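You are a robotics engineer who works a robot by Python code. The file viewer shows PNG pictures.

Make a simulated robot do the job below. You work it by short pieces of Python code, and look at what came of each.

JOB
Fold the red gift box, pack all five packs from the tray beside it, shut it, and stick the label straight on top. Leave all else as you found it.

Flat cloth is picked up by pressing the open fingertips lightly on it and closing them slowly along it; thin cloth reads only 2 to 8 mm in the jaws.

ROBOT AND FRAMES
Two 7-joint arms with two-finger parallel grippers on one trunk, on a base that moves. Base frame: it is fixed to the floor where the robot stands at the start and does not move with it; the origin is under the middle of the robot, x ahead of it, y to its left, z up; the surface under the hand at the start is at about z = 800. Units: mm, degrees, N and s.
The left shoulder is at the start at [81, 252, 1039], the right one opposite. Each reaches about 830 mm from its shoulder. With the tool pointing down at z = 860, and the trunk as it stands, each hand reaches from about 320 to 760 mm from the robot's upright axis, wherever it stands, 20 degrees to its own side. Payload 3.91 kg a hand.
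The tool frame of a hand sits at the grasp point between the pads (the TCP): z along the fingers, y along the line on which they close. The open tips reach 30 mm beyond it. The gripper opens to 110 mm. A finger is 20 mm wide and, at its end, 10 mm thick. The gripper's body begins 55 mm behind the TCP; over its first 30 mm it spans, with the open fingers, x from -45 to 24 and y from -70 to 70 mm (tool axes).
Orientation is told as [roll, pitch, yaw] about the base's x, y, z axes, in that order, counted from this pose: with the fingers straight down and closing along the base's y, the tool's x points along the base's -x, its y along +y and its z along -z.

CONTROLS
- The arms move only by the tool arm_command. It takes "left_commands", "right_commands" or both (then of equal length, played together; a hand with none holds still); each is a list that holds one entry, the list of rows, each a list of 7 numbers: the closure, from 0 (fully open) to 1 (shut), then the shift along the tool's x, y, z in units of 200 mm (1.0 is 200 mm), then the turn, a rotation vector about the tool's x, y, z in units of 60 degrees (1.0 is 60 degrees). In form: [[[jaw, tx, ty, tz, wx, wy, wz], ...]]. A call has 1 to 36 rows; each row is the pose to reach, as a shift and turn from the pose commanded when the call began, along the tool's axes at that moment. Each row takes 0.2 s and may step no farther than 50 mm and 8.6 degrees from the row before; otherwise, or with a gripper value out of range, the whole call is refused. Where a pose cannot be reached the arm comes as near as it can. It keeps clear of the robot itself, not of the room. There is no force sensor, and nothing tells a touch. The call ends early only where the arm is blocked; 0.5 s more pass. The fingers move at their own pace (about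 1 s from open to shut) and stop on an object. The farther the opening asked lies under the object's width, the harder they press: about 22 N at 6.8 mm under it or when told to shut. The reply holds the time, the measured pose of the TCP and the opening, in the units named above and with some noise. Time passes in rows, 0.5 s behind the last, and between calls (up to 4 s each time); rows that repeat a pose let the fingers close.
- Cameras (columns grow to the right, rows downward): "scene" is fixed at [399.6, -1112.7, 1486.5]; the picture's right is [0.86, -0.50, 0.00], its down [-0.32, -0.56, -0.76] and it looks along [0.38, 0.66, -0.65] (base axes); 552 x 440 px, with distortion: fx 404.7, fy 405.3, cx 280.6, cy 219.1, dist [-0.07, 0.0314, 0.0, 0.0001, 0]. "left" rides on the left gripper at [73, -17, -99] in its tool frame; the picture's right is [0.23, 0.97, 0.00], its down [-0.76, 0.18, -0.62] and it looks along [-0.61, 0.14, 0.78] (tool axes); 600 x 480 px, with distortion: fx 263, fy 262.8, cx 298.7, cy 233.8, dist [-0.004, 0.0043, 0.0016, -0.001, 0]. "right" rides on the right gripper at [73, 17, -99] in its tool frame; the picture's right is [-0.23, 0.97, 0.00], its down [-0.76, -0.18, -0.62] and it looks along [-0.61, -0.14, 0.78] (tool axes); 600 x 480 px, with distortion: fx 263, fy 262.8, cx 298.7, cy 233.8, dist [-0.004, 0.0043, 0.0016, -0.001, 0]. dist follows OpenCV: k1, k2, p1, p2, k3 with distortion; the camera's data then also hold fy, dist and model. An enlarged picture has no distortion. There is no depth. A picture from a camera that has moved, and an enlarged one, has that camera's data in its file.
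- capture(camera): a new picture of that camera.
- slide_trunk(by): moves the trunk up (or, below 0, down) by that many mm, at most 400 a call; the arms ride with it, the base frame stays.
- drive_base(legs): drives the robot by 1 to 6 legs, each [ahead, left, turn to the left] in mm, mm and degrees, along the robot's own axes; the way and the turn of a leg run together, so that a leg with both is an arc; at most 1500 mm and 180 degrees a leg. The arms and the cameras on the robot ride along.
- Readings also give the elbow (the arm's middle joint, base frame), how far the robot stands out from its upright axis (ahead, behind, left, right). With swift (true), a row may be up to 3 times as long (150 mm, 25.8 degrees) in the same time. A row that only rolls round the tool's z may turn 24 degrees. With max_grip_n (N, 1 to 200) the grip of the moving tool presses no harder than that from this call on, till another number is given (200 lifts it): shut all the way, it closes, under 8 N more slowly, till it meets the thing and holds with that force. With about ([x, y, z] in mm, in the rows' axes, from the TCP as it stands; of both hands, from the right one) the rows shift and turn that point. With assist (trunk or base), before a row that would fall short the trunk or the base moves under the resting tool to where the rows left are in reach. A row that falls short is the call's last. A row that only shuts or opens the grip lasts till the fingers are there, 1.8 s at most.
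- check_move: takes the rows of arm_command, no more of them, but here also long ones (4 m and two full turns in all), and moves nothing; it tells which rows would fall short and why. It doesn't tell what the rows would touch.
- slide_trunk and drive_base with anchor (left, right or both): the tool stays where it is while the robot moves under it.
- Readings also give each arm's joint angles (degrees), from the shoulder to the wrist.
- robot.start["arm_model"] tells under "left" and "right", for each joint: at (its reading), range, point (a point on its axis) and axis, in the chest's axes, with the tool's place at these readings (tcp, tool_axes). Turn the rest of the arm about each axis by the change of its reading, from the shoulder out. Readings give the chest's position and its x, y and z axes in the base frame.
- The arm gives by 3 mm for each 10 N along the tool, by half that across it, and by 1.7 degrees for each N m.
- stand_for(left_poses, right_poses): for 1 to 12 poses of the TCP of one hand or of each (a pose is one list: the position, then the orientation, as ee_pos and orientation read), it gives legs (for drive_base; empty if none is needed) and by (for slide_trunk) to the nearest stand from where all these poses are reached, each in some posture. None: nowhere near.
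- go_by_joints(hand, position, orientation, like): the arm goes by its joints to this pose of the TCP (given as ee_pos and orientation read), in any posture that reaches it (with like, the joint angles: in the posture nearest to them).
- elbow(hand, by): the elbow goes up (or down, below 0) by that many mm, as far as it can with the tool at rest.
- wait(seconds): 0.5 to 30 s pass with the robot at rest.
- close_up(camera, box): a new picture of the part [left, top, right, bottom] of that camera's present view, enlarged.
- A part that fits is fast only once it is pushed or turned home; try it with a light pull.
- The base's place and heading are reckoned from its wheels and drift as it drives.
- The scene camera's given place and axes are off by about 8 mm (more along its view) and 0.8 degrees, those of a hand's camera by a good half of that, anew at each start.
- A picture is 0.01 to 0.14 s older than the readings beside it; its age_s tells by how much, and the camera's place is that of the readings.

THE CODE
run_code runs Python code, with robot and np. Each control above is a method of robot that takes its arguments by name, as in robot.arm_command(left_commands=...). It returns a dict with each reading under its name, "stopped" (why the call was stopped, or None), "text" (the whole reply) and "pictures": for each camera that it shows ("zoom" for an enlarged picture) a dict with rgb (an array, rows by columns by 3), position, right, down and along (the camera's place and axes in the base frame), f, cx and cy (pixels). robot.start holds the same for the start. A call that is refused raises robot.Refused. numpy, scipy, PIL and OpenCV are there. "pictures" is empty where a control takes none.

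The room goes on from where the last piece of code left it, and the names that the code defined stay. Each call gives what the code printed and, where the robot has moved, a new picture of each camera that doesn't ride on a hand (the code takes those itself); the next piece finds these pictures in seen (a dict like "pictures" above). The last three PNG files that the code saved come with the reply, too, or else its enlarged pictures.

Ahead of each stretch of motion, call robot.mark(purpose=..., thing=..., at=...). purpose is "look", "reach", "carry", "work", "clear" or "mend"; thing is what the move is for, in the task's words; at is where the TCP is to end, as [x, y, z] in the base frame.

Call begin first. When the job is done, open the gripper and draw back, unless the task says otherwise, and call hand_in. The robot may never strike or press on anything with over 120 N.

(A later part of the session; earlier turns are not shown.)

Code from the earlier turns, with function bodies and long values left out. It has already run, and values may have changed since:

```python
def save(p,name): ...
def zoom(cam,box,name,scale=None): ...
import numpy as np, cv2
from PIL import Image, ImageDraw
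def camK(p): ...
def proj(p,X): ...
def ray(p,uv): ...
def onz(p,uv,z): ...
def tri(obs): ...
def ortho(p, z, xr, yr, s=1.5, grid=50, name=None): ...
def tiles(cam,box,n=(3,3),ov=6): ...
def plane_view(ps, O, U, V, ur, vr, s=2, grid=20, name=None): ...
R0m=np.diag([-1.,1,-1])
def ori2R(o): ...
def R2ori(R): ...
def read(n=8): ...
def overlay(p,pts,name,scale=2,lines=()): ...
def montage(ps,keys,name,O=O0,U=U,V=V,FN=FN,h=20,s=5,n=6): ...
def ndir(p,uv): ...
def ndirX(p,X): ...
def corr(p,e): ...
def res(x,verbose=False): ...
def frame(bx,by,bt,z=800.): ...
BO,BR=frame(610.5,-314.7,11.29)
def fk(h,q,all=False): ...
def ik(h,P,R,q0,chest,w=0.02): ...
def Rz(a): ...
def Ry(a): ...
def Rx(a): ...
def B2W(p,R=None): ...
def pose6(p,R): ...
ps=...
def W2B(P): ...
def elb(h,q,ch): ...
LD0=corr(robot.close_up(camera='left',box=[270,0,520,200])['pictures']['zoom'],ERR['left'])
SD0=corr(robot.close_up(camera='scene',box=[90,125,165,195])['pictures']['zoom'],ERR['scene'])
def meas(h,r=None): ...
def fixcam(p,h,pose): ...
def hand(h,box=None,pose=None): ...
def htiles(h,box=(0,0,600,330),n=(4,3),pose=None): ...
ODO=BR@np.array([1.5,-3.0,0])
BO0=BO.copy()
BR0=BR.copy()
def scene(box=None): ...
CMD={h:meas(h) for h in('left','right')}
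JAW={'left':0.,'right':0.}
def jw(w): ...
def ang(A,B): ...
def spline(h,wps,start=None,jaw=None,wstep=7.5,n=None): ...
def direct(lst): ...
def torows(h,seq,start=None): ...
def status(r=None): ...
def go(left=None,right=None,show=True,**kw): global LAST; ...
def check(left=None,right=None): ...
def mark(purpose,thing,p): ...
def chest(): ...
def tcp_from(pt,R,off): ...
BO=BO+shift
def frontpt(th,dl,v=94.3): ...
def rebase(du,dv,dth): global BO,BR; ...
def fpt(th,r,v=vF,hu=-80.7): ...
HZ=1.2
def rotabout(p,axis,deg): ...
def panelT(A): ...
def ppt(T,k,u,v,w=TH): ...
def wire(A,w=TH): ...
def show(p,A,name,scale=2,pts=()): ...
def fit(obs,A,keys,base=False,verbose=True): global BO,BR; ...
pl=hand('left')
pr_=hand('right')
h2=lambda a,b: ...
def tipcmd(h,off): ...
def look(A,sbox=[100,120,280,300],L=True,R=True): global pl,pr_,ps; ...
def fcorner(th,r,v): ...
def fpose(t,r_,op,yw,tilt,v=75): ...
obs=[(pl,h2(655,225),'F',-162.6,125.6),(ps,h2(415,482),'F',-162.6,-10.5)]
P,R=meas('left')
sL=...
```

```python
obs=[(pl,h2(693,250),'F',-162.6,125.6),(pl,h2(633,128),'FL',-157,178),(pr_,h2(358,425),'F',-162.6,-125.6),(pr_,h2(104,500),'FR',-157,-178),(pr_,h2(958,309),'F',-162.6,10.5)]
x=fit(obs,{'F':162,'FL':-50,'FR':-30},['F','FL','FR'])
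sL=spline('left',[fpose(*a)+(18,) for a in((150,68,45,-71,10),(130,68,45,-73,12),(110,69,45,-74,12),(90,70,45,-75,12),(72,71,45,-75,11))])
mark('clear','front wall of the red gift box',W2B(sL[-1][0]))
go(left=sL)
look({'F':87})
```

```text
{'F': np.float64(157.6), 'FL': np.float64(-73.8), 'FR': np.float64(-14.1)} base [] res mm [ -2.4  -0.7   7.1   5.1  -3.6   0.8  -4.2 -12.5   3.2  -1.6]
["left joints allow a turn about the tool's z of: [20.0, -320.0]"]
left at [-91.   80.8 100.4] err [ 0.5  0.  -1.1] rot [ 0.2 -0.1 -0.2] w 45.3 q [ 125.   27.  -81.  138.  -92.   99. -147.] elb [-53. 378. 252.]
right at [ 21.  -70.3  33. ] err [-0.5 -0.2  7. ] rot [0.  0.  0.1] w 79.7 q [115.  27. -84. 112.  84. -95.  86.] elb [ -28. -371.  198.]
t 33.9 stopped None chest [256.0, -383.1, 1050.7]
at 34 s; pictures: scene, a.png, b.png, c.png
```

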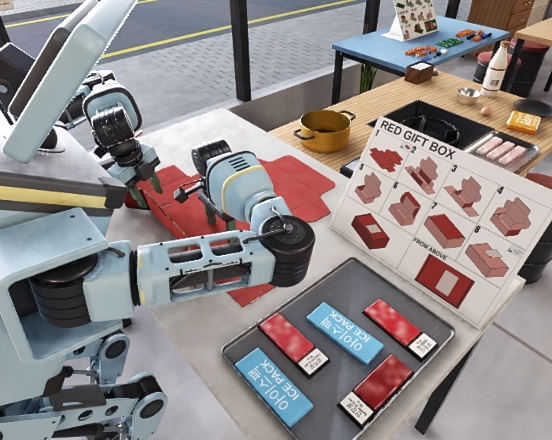

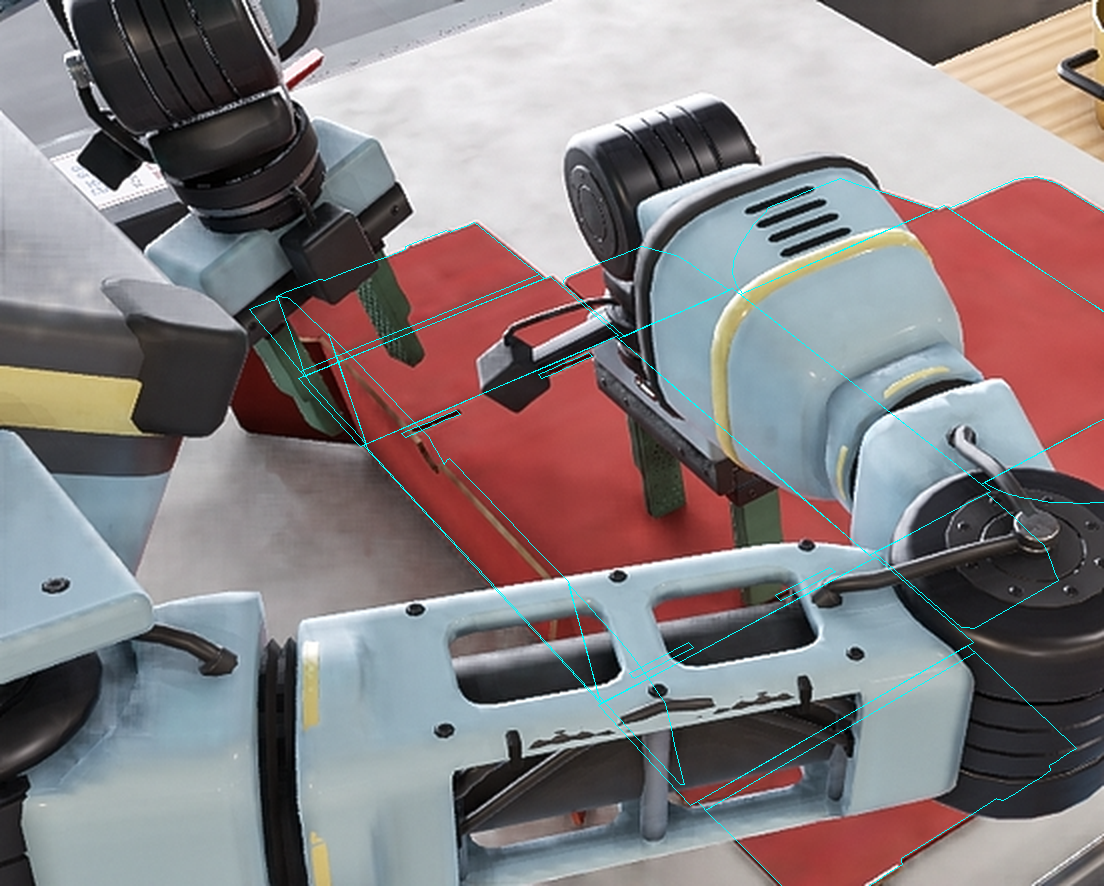

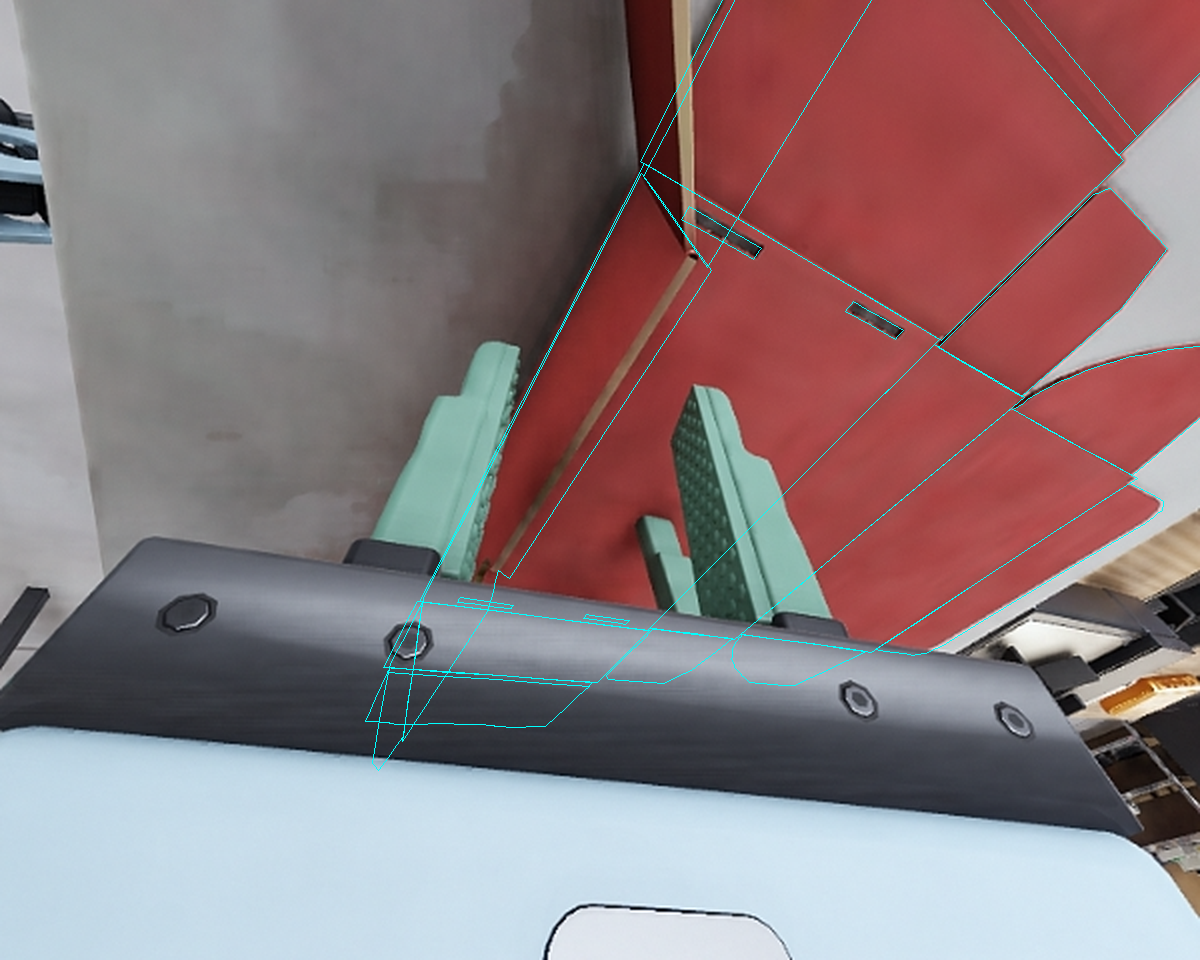

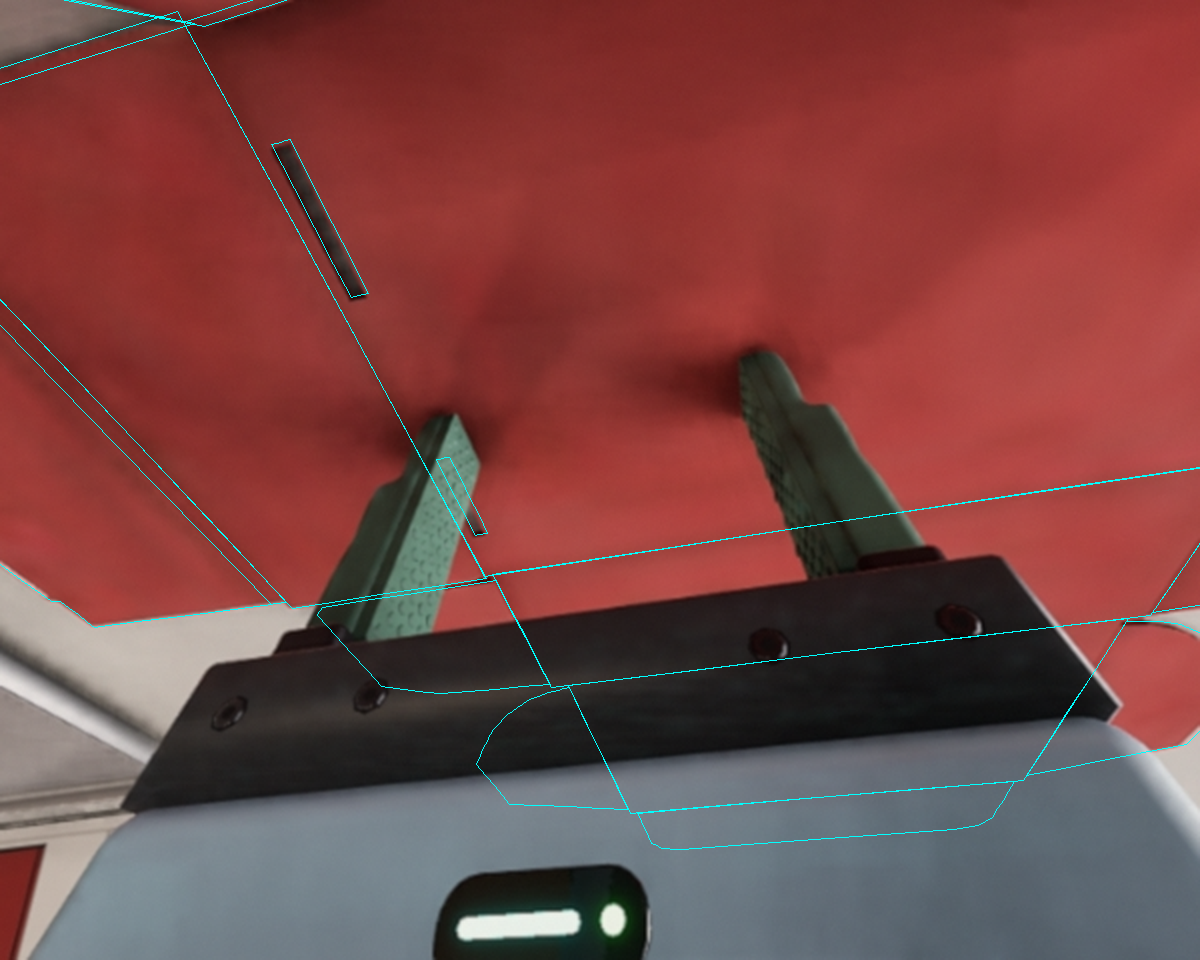

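```python
obs=[(pl,h2(697,258),'F',-162.6,125.6),(pl,h2(694,40),'FL',-157,178),(ps,h2(441,468),'F',-162.6,-10.5),(ps,h2(240,430),'FL',-85,198),(ps,h2(580,823),'FR',-85,-198)]
x=fit(obs,{'F':84,'FL':-30,'FR':-20},['F','FL','FR'])
A={'F':84,'FL':-31,'FR':-15}
def earpose(sf,ss,phi,R,w,r=55,hu=None,hy=13,lean=0):
    """sf=-1 front/+1 back; ss=+1 left/-1 right; closed vertical fingers"""
    t=np.radians(phi); e=np.array([-sf*np.sin(t),ss*np.cos(t),0]); n=np.array([sf*np.cos(t),ss*np.sin(t),0])
    h=abs(n@R[:,0])*10+abs(n@R[:,1])*hy+1.2
    tip=np.array([hu,ss*125.3,w])+r*e+h*n
    return tcp_from(tip,R,(0,0,30))
wp=[((-95,88,122),Ry(-6)@Rz(-70)@R0m,jw(40),20),((-128,128,118),Rz(-52)@R0m,1,22)]
for phi,yw,w,r_ in((-48,-40,55,52),(-25,-35,38,54),(5,-28,32,55),(35,-20,30,55),(65,-10,30,55),(95,3,30,55),(120,15,30,55),(140,25,30,55),(155,30,30,55)):
    R=Rz(yw)@R0m; wp.append((earpose(-1,1,phi,R,w,r_,hu=-86),R,1,22 if phi<150 else 10))
sL=spline('left',wp); print(len(sL)); check(left=sL)
for w_ in wp: print(np.round(w_[0]))
```

```text
{'F': np.float64(91.1), 'FL': np.float64(-46.9), 'FR': np.float64(-37.5)} base [] res mm [  8.2   5.5  -4.4 -17.3   9.6  -7.4  -1.6   4.4  -0.1  -5.1]
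18
left hand would fall short: row 5, 6, 7 (row 5: joint 4 at its end (1 is at the shoulder); short by 6.0 mm and 2.0 degrees; another posture of the arm reaches the last pose; with assist the robot looks for a place from which the rows are in reach)
[-95  88 122]
[-128  128  118]
[-134.  149.   85.]
[-125.  167.   68.]
[-97. 181.  62.]
[-66. 179.  60.]
[-44. 164.  60.]
[-30. 136.  60.]
[-30. 113.  60.]
[-40.  92.  60.]
[-52.  81.  60.]
at 34 s; pictures: scene
```

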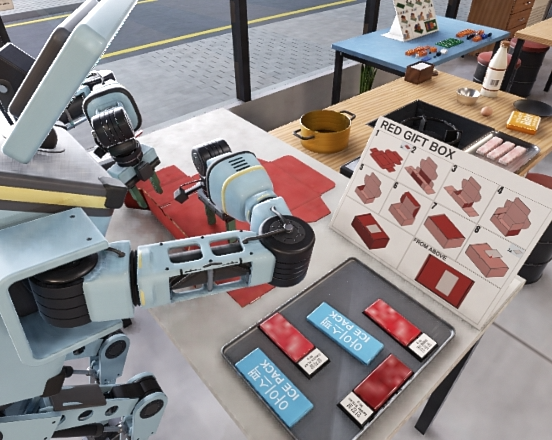

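```python
obs=[(pl,h2(697,258),'F',-162.6,125.6),(ps,h2(441,468),'F',-162.6,-10.5),(ps,h2(240,430),'FL',-85,198),(ps,h2(580,823),'FR',-85,-198)]
x=fit(obs,{'F':84,'FL':-30,'FR':-20},['F','FL','FR'])
A=dict(zip(['F','FL','FR'],x)); show(ps,A,'a.png'); show(pl,A,'b.png')
wp=[((-97,88,123),Ry(-2)@Rz(-70)@R0m,jw(40),20),((-120,128,118),Ry(9)@Rz(-52)@R0m,1,22)]
for phi,yw,w,r_,pt in((-54,-40,55,52,13),(-28,-35,38,54,12),(5,-28,32,55,6),(35,-20,30,55,0),(65,-10,30,55,0),(95,3,30,55,0),(120,15,30,55,0),(140,25,30,55,0),(155,30,30,55,0)):
    R=Ry(pt)@Rz(yw)@R0m; wp.append((earpose(-1,1,phi,R,w,r_,hu=-87),R,1,22 if phi<150 else 10))
sL=spline('left',wp); print(len(sL)); check(left=sL)
for w_ in wp: print(np.round(w_[0]))
```

```text
{'F': np.float64(84.0), 'FL': np.float64(-39.4), 'FR': np.float64(-38.0)} base [] res mm [-0.5  0.9  0.2 -2.9  4.3  3.  -0.1 -1.3]
18
every row is in reach
[-97  88 123]
[-120  128  118]
[-131.  144.   84.]
[-121.  165.   67.]
[-94. 181.  62.]
[-67. 179.  60.]
[-45. 164.  60.]
[-31. 136.  60.]
[-31. 113.  60.]
[-41.  92.  60.]
[-53.  81.  60.]
at 34 s; pictures: scene, a.png, b.png
```

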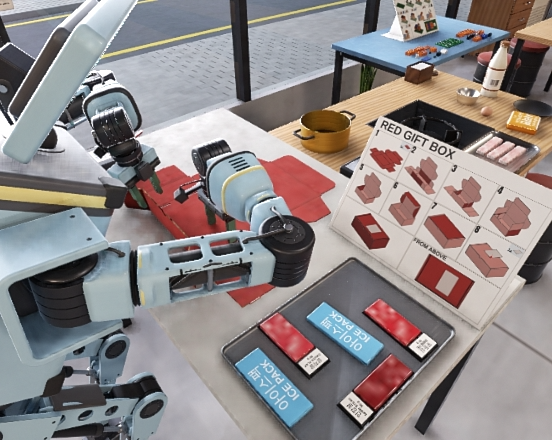

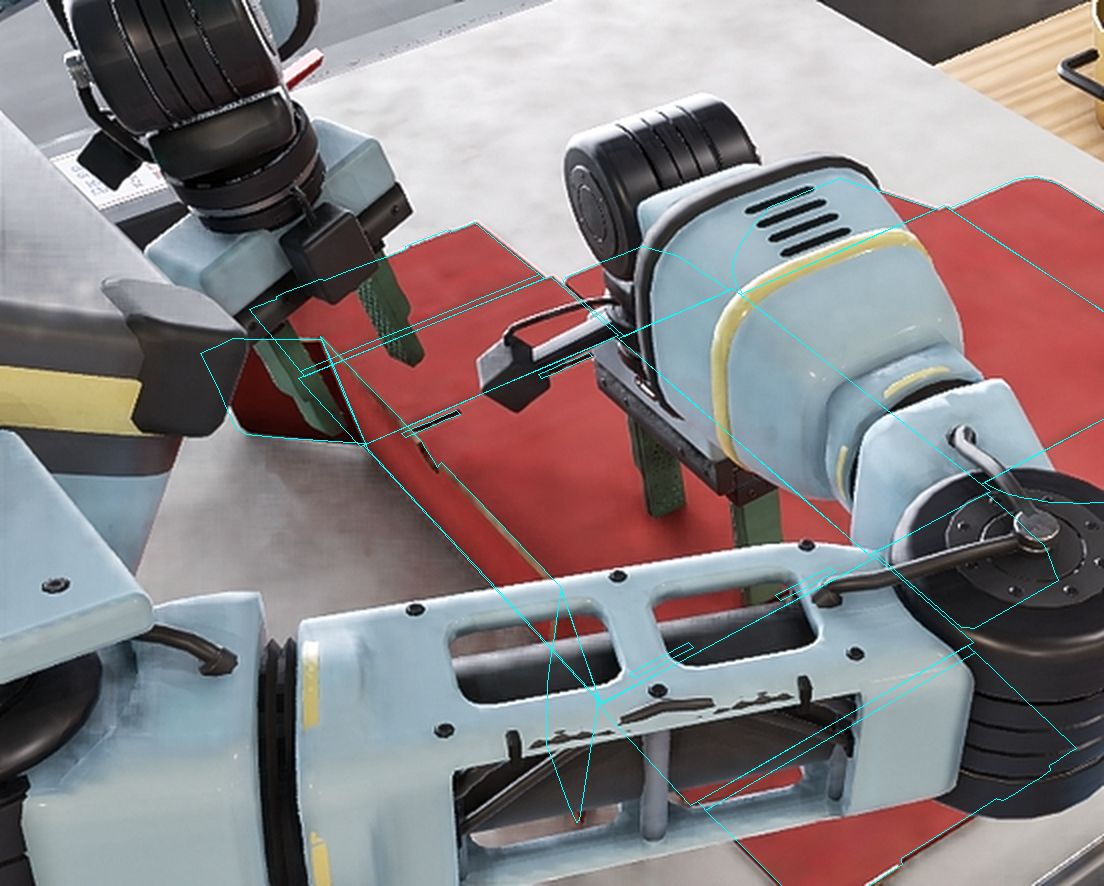

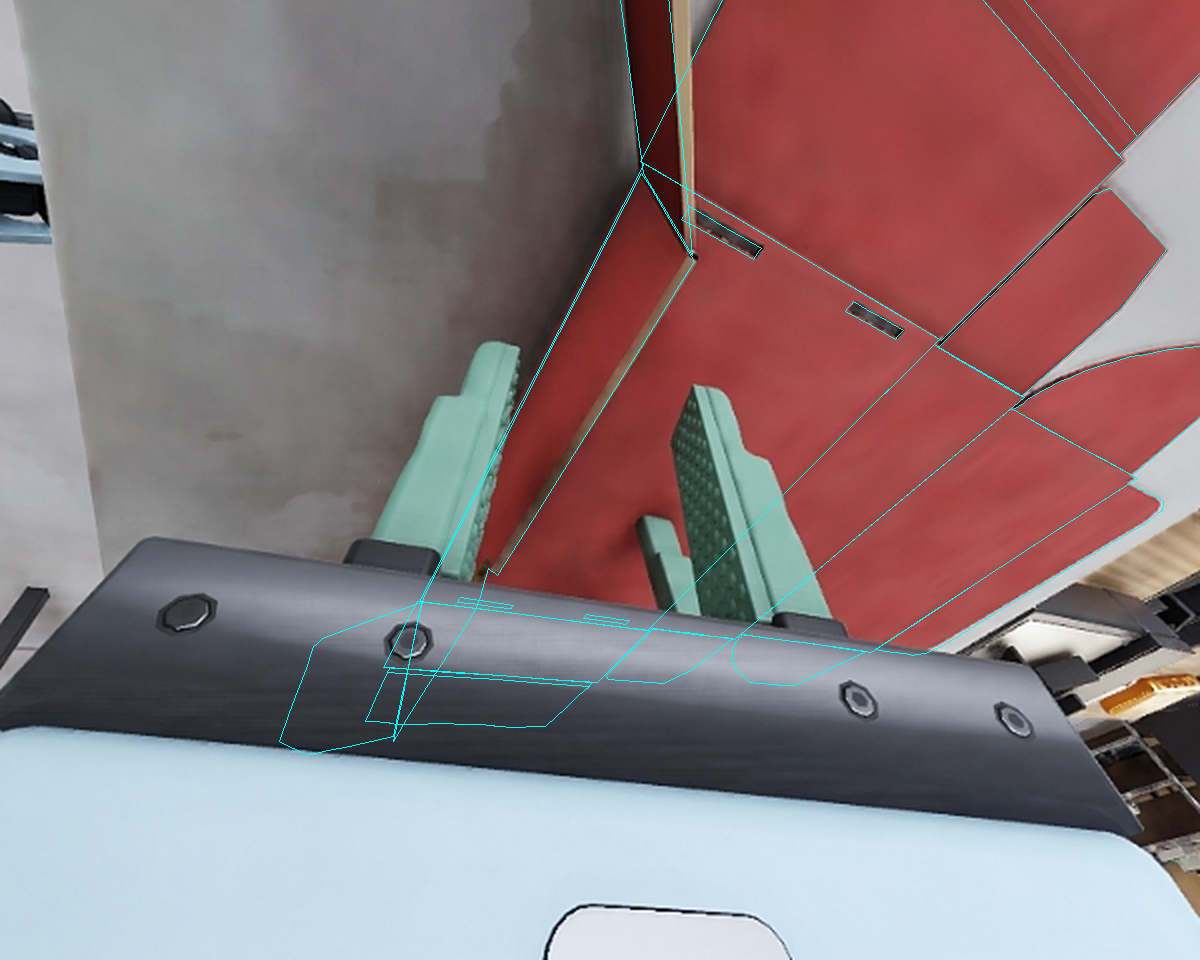

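```python
mark('work','left front ear of the red gift box',W2B(sL[-1][0]))
go(left=sL)
A.update(FL=150,F=76); look(A)
```

```text
["left joints allow a turn about the tool's z of: [110.0, -230.0]"]
left at [-52.7  79.6  60.5] err [-0.1 -1.   0.5] rot [-0.3 -0.2  0.1] w 0.0 q [120.  29. -84. 126. -90.  95. -55.] elb [-57. 390. 219.]
right at [ 22.9 -69.3  33.2] err [1.4 0.8 7.2] rot [ 0.  -0.3 -0.1] w 79.1 q [115.  27. -84. 112.  84. -95.  86.] elb [ -28. -372.  198.]
t 38.0 stopped None chest [257.1, -384.4, 1049.8]
at 38 s; pictures: scene, a.png, b.png, c.png
```

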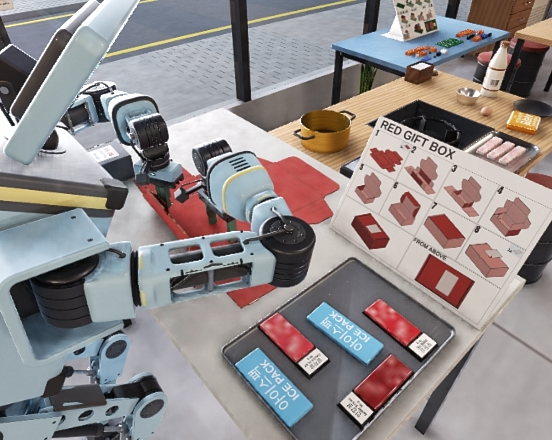

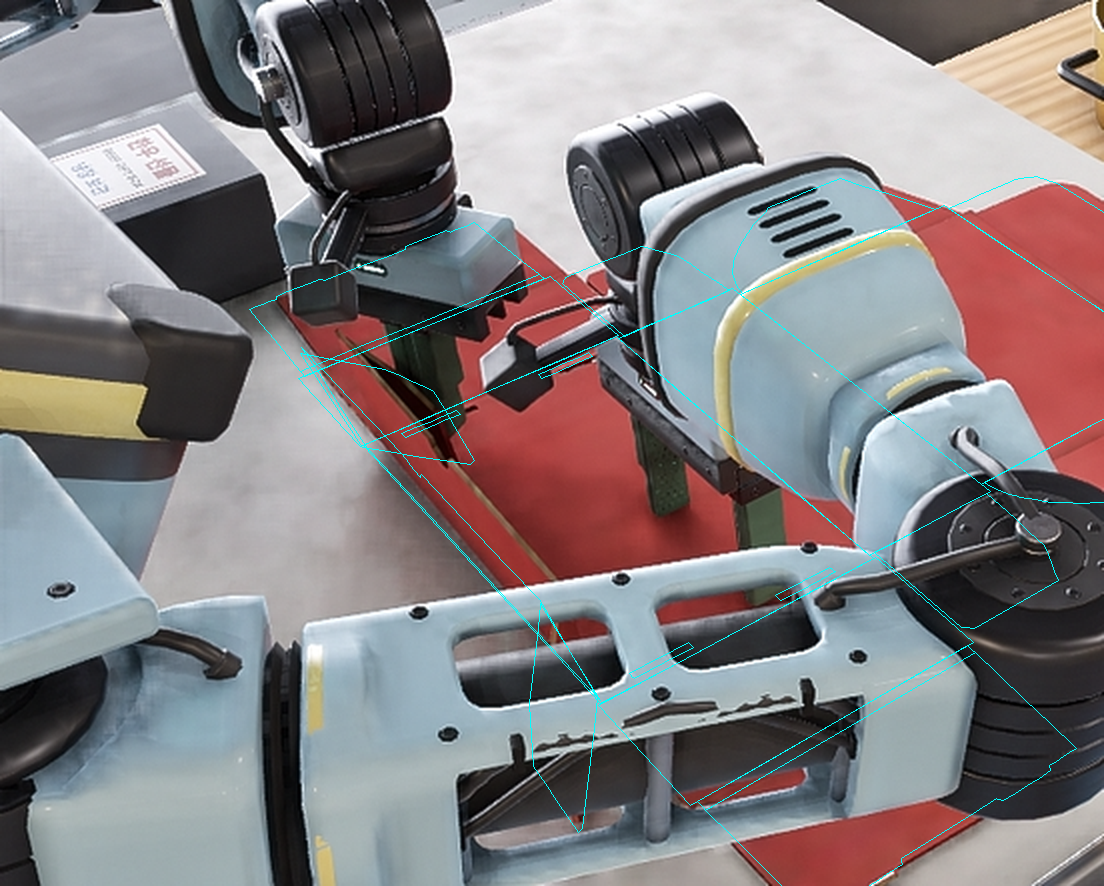

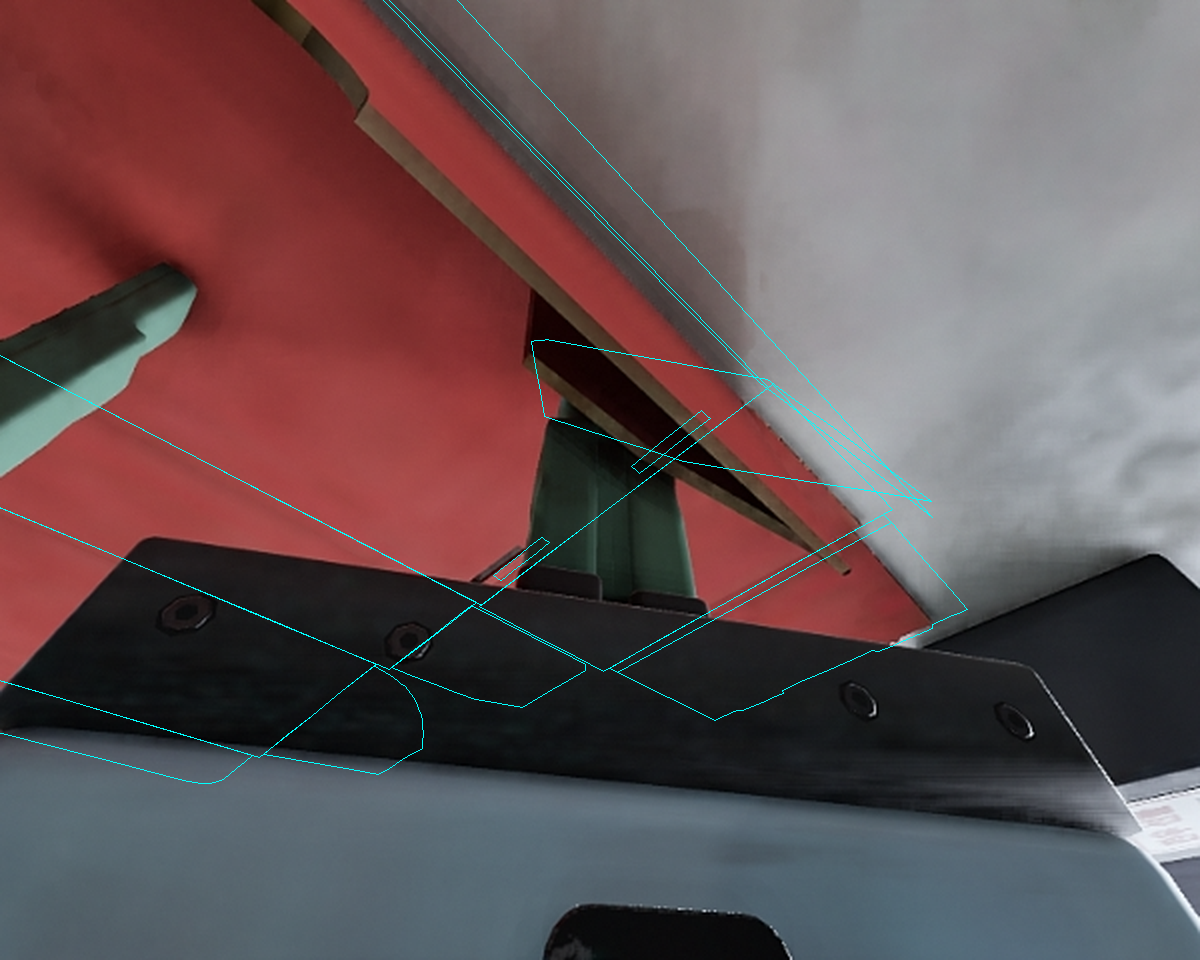

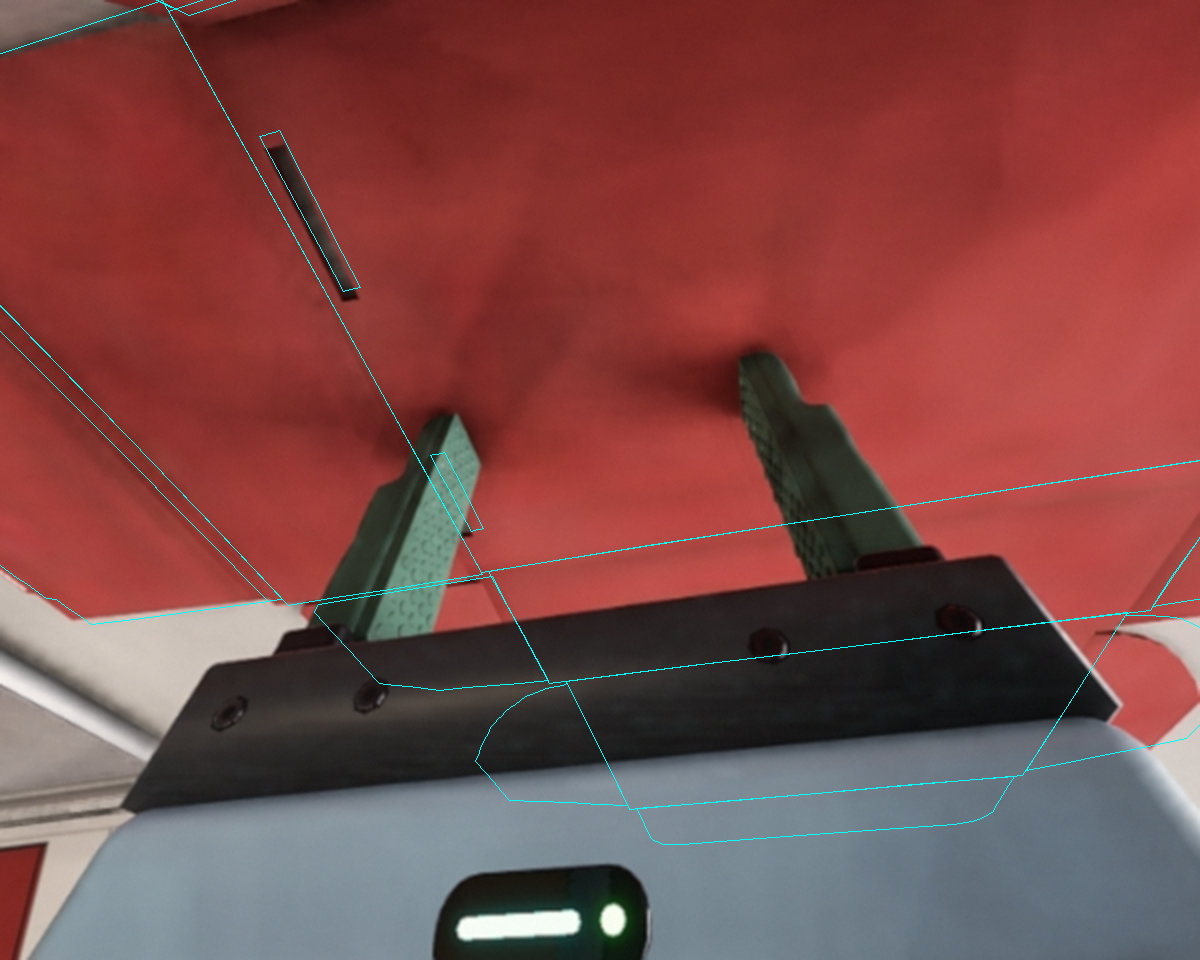

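```python
obs=[(pr_,h2(267,152),'base',-60.2,-124.2),(pr_,h2(359,297),'base',-26.3,-119.6),(pr_,h2(73,619),'iR',76,-295.7),(ps,h2(972,212),'lid',323,117.6),(ps,h2(279,305),'iL',-76,295.7),(pl,h2(931,624),'iL',-76,295.7),
 (pl,h2(355,121),'F',-162.6,10.5),(pl,h2(845,576),'F',-162.6,125.6),(pl,h2(530,357),'FL',-144.8,202.7)]
x=fit(obs,{'F':84,'FL':165},['F','FL'],base=True); rebase(*x[2:]); A.update(F=x[0],FL=x[1]); show(ps,A,'a.png'); show(pl,A,'b.png')
pd=scene([85,130,145,190]); Image.fromarray(pd['rgb']).resize((1104,886)).save('c.png')
def W0(P): return BR0.T@(np.array(P)-BO0)
# label holder from the start's pictures (those were in the undrifted frame)
def tr0(a,b): X,e=tri([(LD0,a),(SD0,b)]); return W0(X+ODO).round(1),e
print('holder top far inner',tr0((45,416),(297,209)),'label far inner',tr0((114,348),(228,208)),'label far outer',tr0((347,365),(172,149)))
print('holder near inner bottom',W0(onz(SD0,[(127,404)],800)[0]+ODO),'far inner bottom',W0(onz(SD0,[(330,329)],800)[0]+ODO))
print(W0(BO),np.degrees(np.arctan2(BR[1,0],BR[0,0])))
```

```text
{'F': np.float64(82.9), 'FL': np.float64(167.6)} base [ 6.79 -2.89 -2.09] res mm [-0.8 -0.7 -0.2  0.5 -0.4  1.1 -0.4 -1.7 -1.2 -4.   0.1  0.4 -0.2 -0.7 -0.9 -0.3 -0.  -0. ]
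holder top far inner (array([-26.2, 317.5,  67.1]), [2.8, 2.8]) label far inner (array([-50.6, 340.4,  66.3]), [2.1, 2.1]) label far outer (array([-44.6, 423.3,  59.3]), [1.8, 1.8])
holder near inner bottom [-129.48  319.53    0.  ] far inner bottom [-30.02 314.79   0.  ]
[11.53 -0.83  0.  ] 7.5211829827906485
at 38 s; pictures: a.png, b.png, c.png
```

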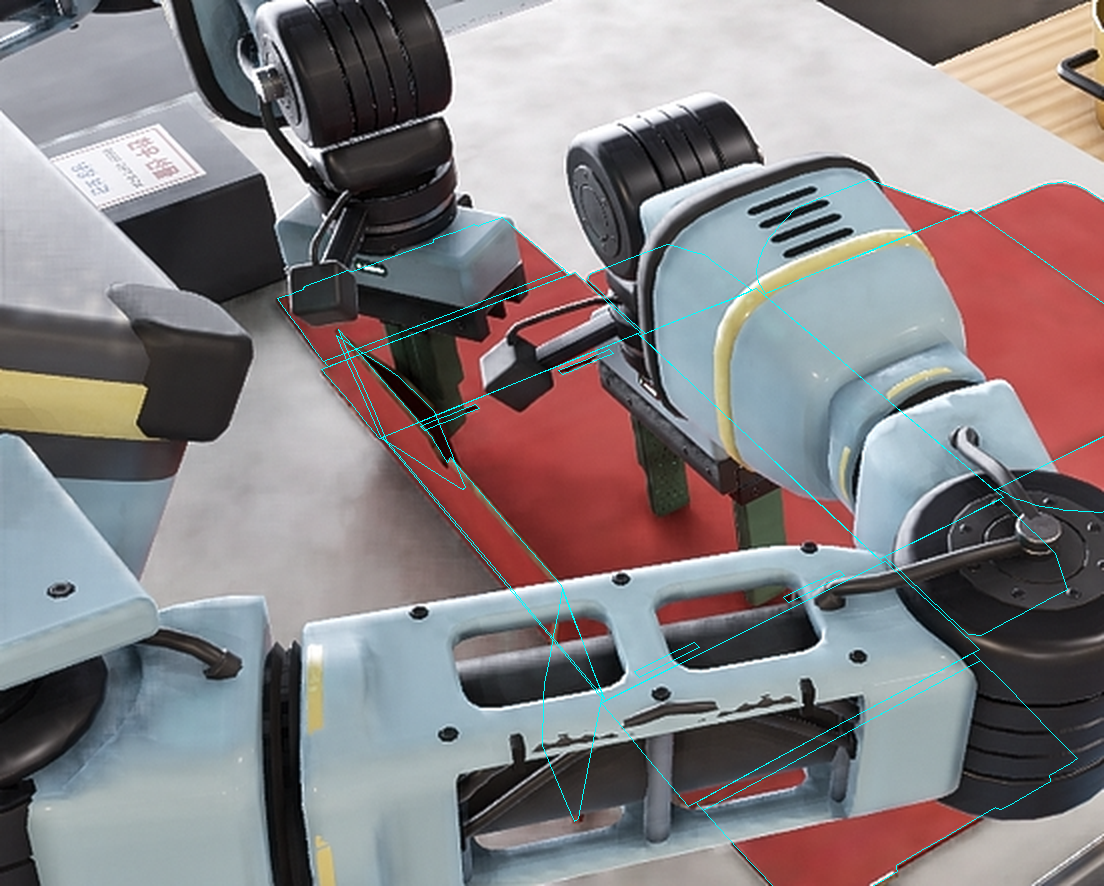

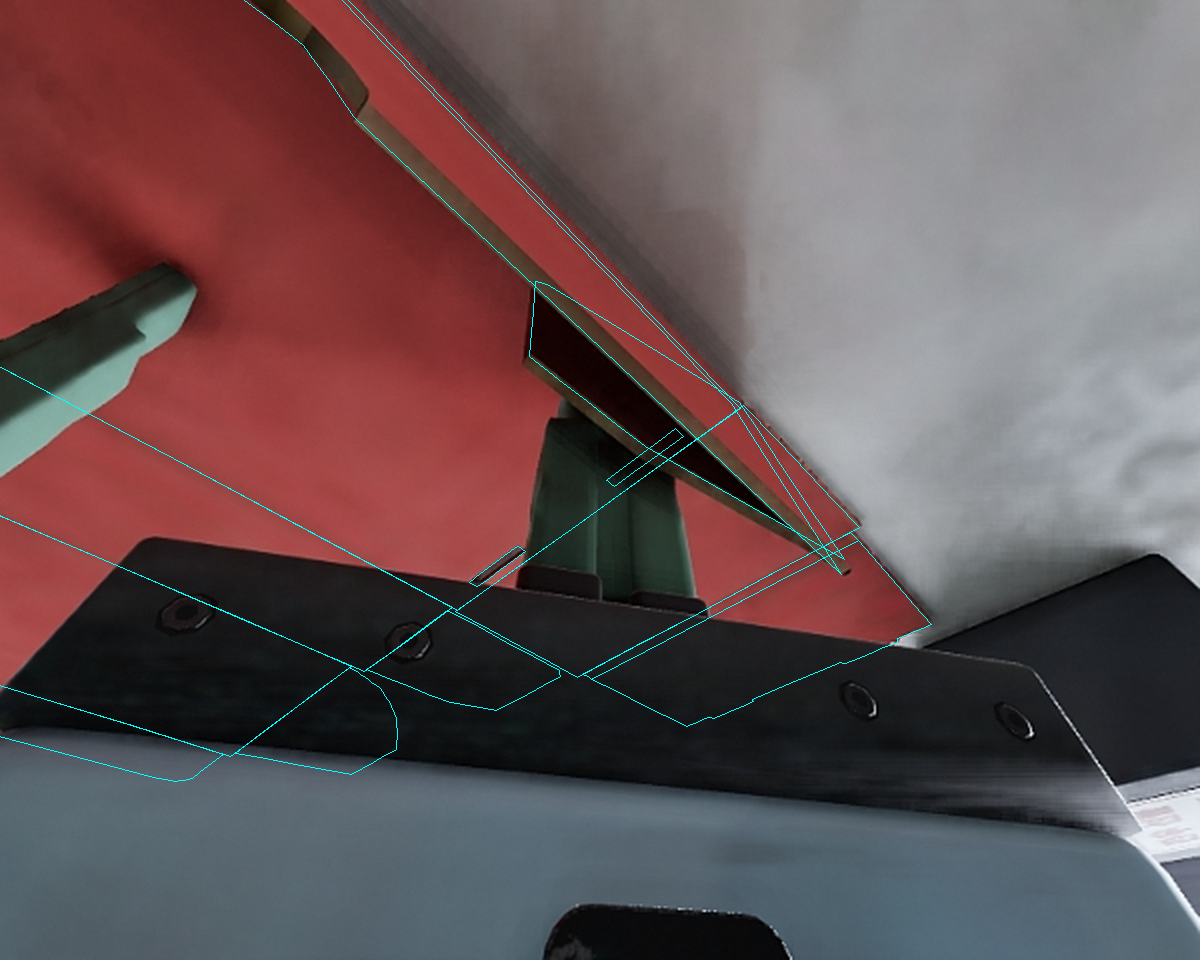

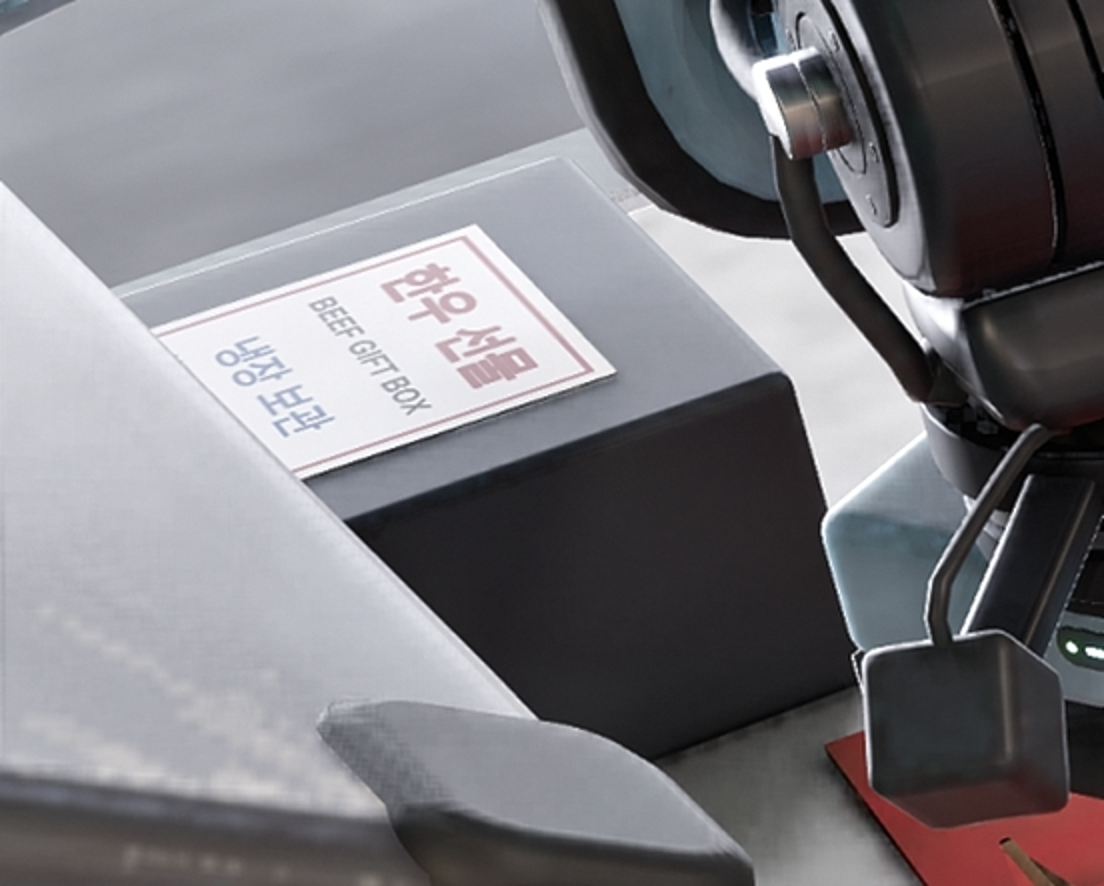

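```python
RV=Rz(90)@R0m
wp=[]
for phi,yw,w in((140,34,36),(110,42,48),(80,50,66)):
    R=Rz(yw)@R0m; wp.append((earpose(-1,1,phi,R,w,56,hu=-87),R,1,22))
wp+=[((20,185,110),Rz(62)@R0m,1,40),((190,203,75),Rz(86)@R0m,1,45),((247,206,42),RV,1,30)]
sL=spline('left',wp)
pr=W2B(CMD['right'][0]); Rr=BR.T@CMD['right'][1]
sR=spline('right',[((pr[0],pr[1],40),Rr,jw(84),14),((90,-50,56),R0m,0,40),((190,-27,46),R0m,0,40),((200,-25,34),R0m,0,14),((200,-25,23.5),R0m,0,6)])
sR=[CMD['right']+(JAW['right'],)]*4+sR
print(len(sL),len(sR)); check(left=sL,right=sR)
mark('reach','left lid flap of the red gift box',(247,206,42))
go(left=sL,right=sR)
A.update(FL=88,F=84); look(A,sbox=[130,120,330,300])
TLx=htiles('left',(100,0,600,300),(3,2)); plane_view(TLx,BO+[0,0,2.3],BR[:,0],BR[:,1],(150,340),(90,250),s=4.5,grid=10,name='c.png')
```

```text
13 13
every row is in reach
["left joints allow a turn about the tool's z of: [100.0, -240.0]", "right joints allow a turn about the tool's z of: [120.0, -220.0]"]
left at [248.4 204.5  41.9] err [ 1.4 -1.5 -0.1] rot [-0.1  0.  -0. ] w 0.0 q [122.  12. -85.  40. -95.  91. -67.] elb [-47. 298. 227.]
right at [199.9 -25.8  33.6] err [-0.1 -0.8 10.1] rot [-0.1 -0.4  0.2] w 108.3 q [118.   7. -83.  58.  82. -93.  54.] elb [  -5. -258.  212.]
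t 41.3 stopped None chest [257.4, -383.8, 1047.9]
at 41 s; pictures: scene, a.png, b.png, c.png
```

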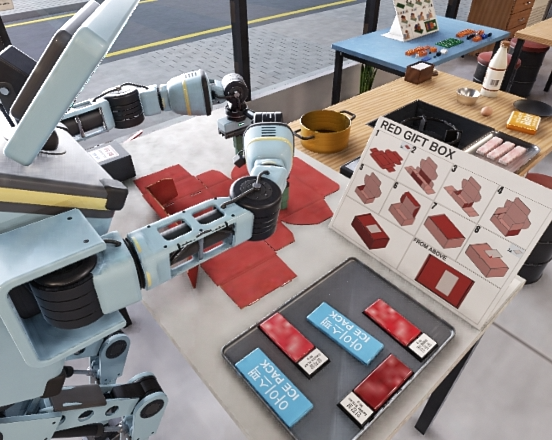

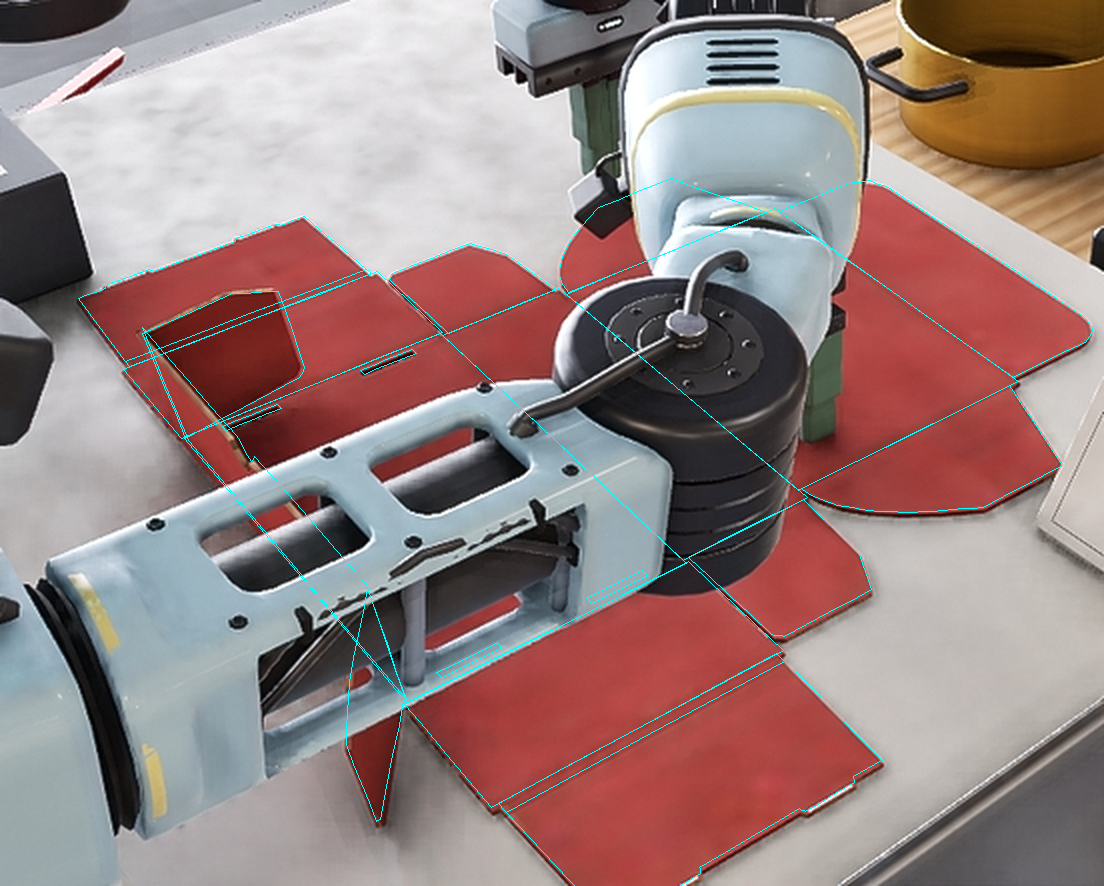

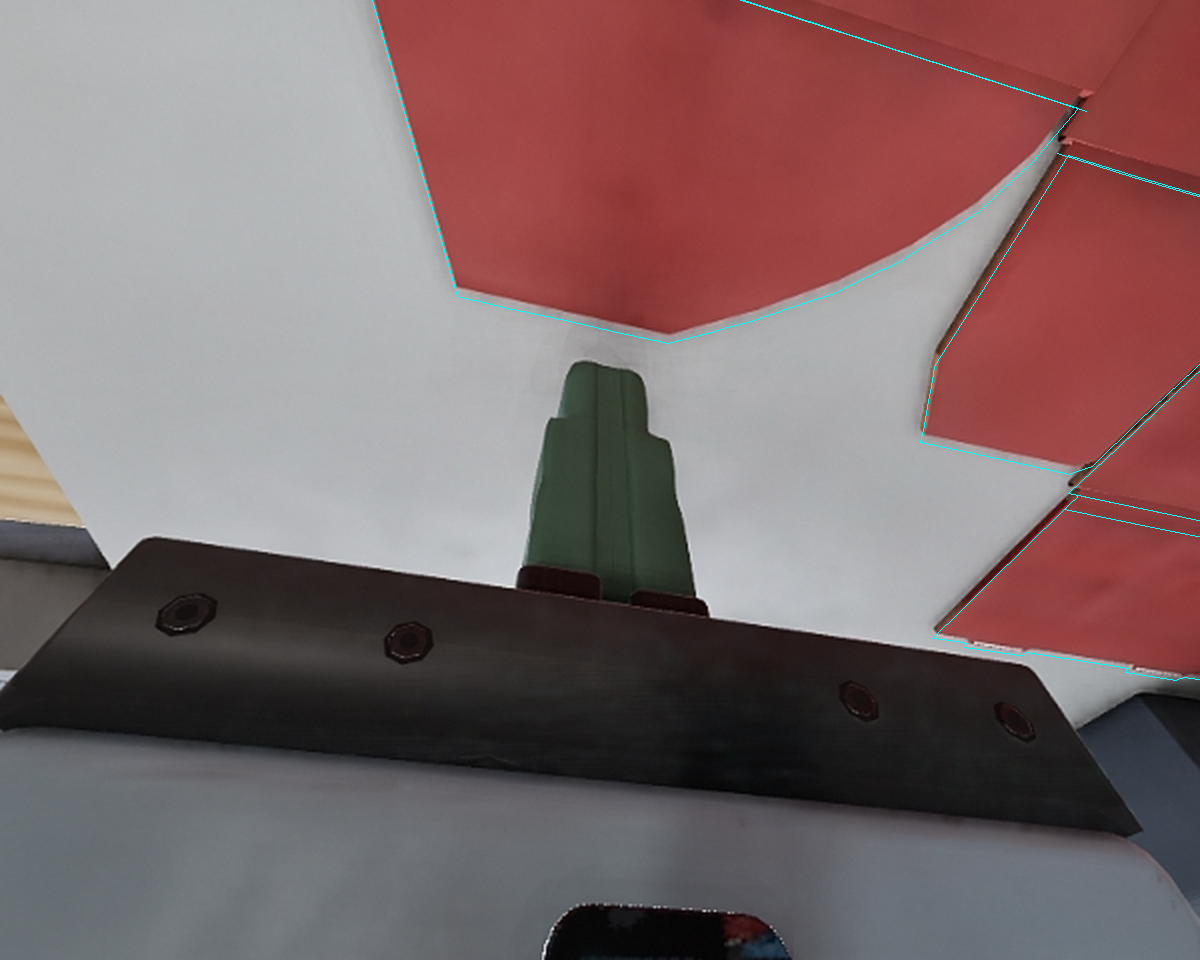

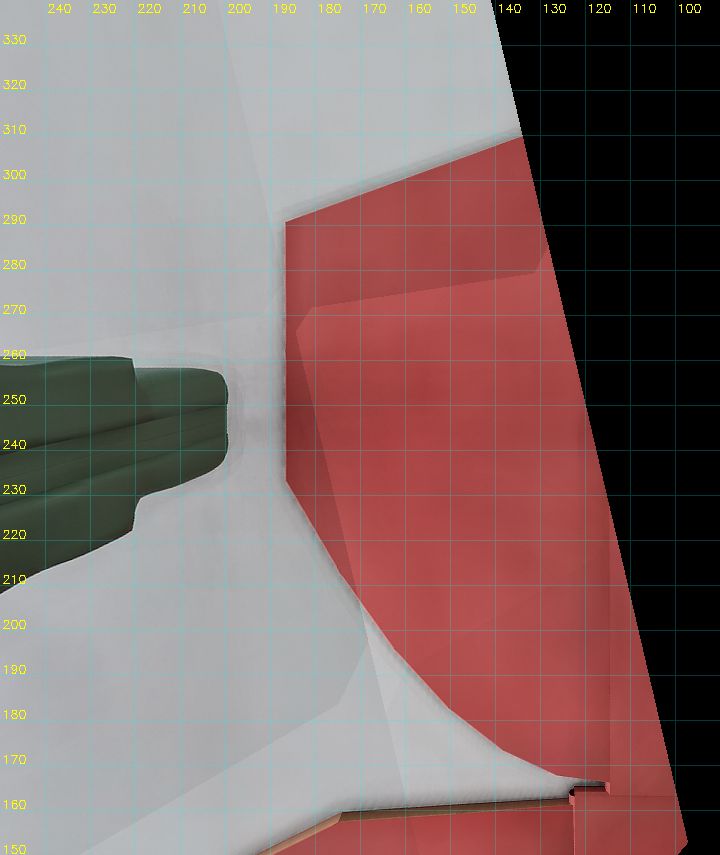

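```python
def sidept(th,r,u,hv,s=1,z0=-1.0):
    t=np.radians(th); return np.array([u,s*(hv+r*np.cos(t)),r*np.sin(t)+z0*np.cos(t)+HZ*np.sin(t)])
uF=248
pts=[(uF,195,5),(uF,193.5,0.5),(uF,191.5,-1),(uF,188,-1),(uF,185,-1),(uF,183,-1)]+[sidept(t,r_,uF,116.6) for t,r_ in((2.5,66.4),(7,66.3),(14,66.2),(22,66),(31,65.8),(40,65.5),(49,65),(57,64),(63,62),(67,59))]
sL=direct([(tcp_from(p,RV,(10,0,30)),RV,1) for p in pts])
mark('work','left lid flap of the red gift box',W2B(sL[-1][0]))
go(left=sL)
A.update(fL=68); look(A,sbox=[130,120,330,300],R=False)
```

```text
["left joints allow a turn about the tool's z of: [100.0, -230.0]"]
left at [249.4 149.5  86.5] err [ 1.4 -0.2  1.5] rot [-0.1 -0.1 -0. ] w 0.0 q [126.   5. -84.  34. -94.  95. -64.] elb [-41. 255. 252.]
right at [200.  -25.8  33.6] err [ 0.  -0.8 10.1] rot [-0.1 -0.4  0.2] w 108.3 q [118.   7. -83.  58.  82. -93.  54.] elb [  -5. -258.  212.]
t 45.0 stopped None chest [257.5, -383.9, 1047.8]
at 45 s; pictures: scene, a.png, b.png
```

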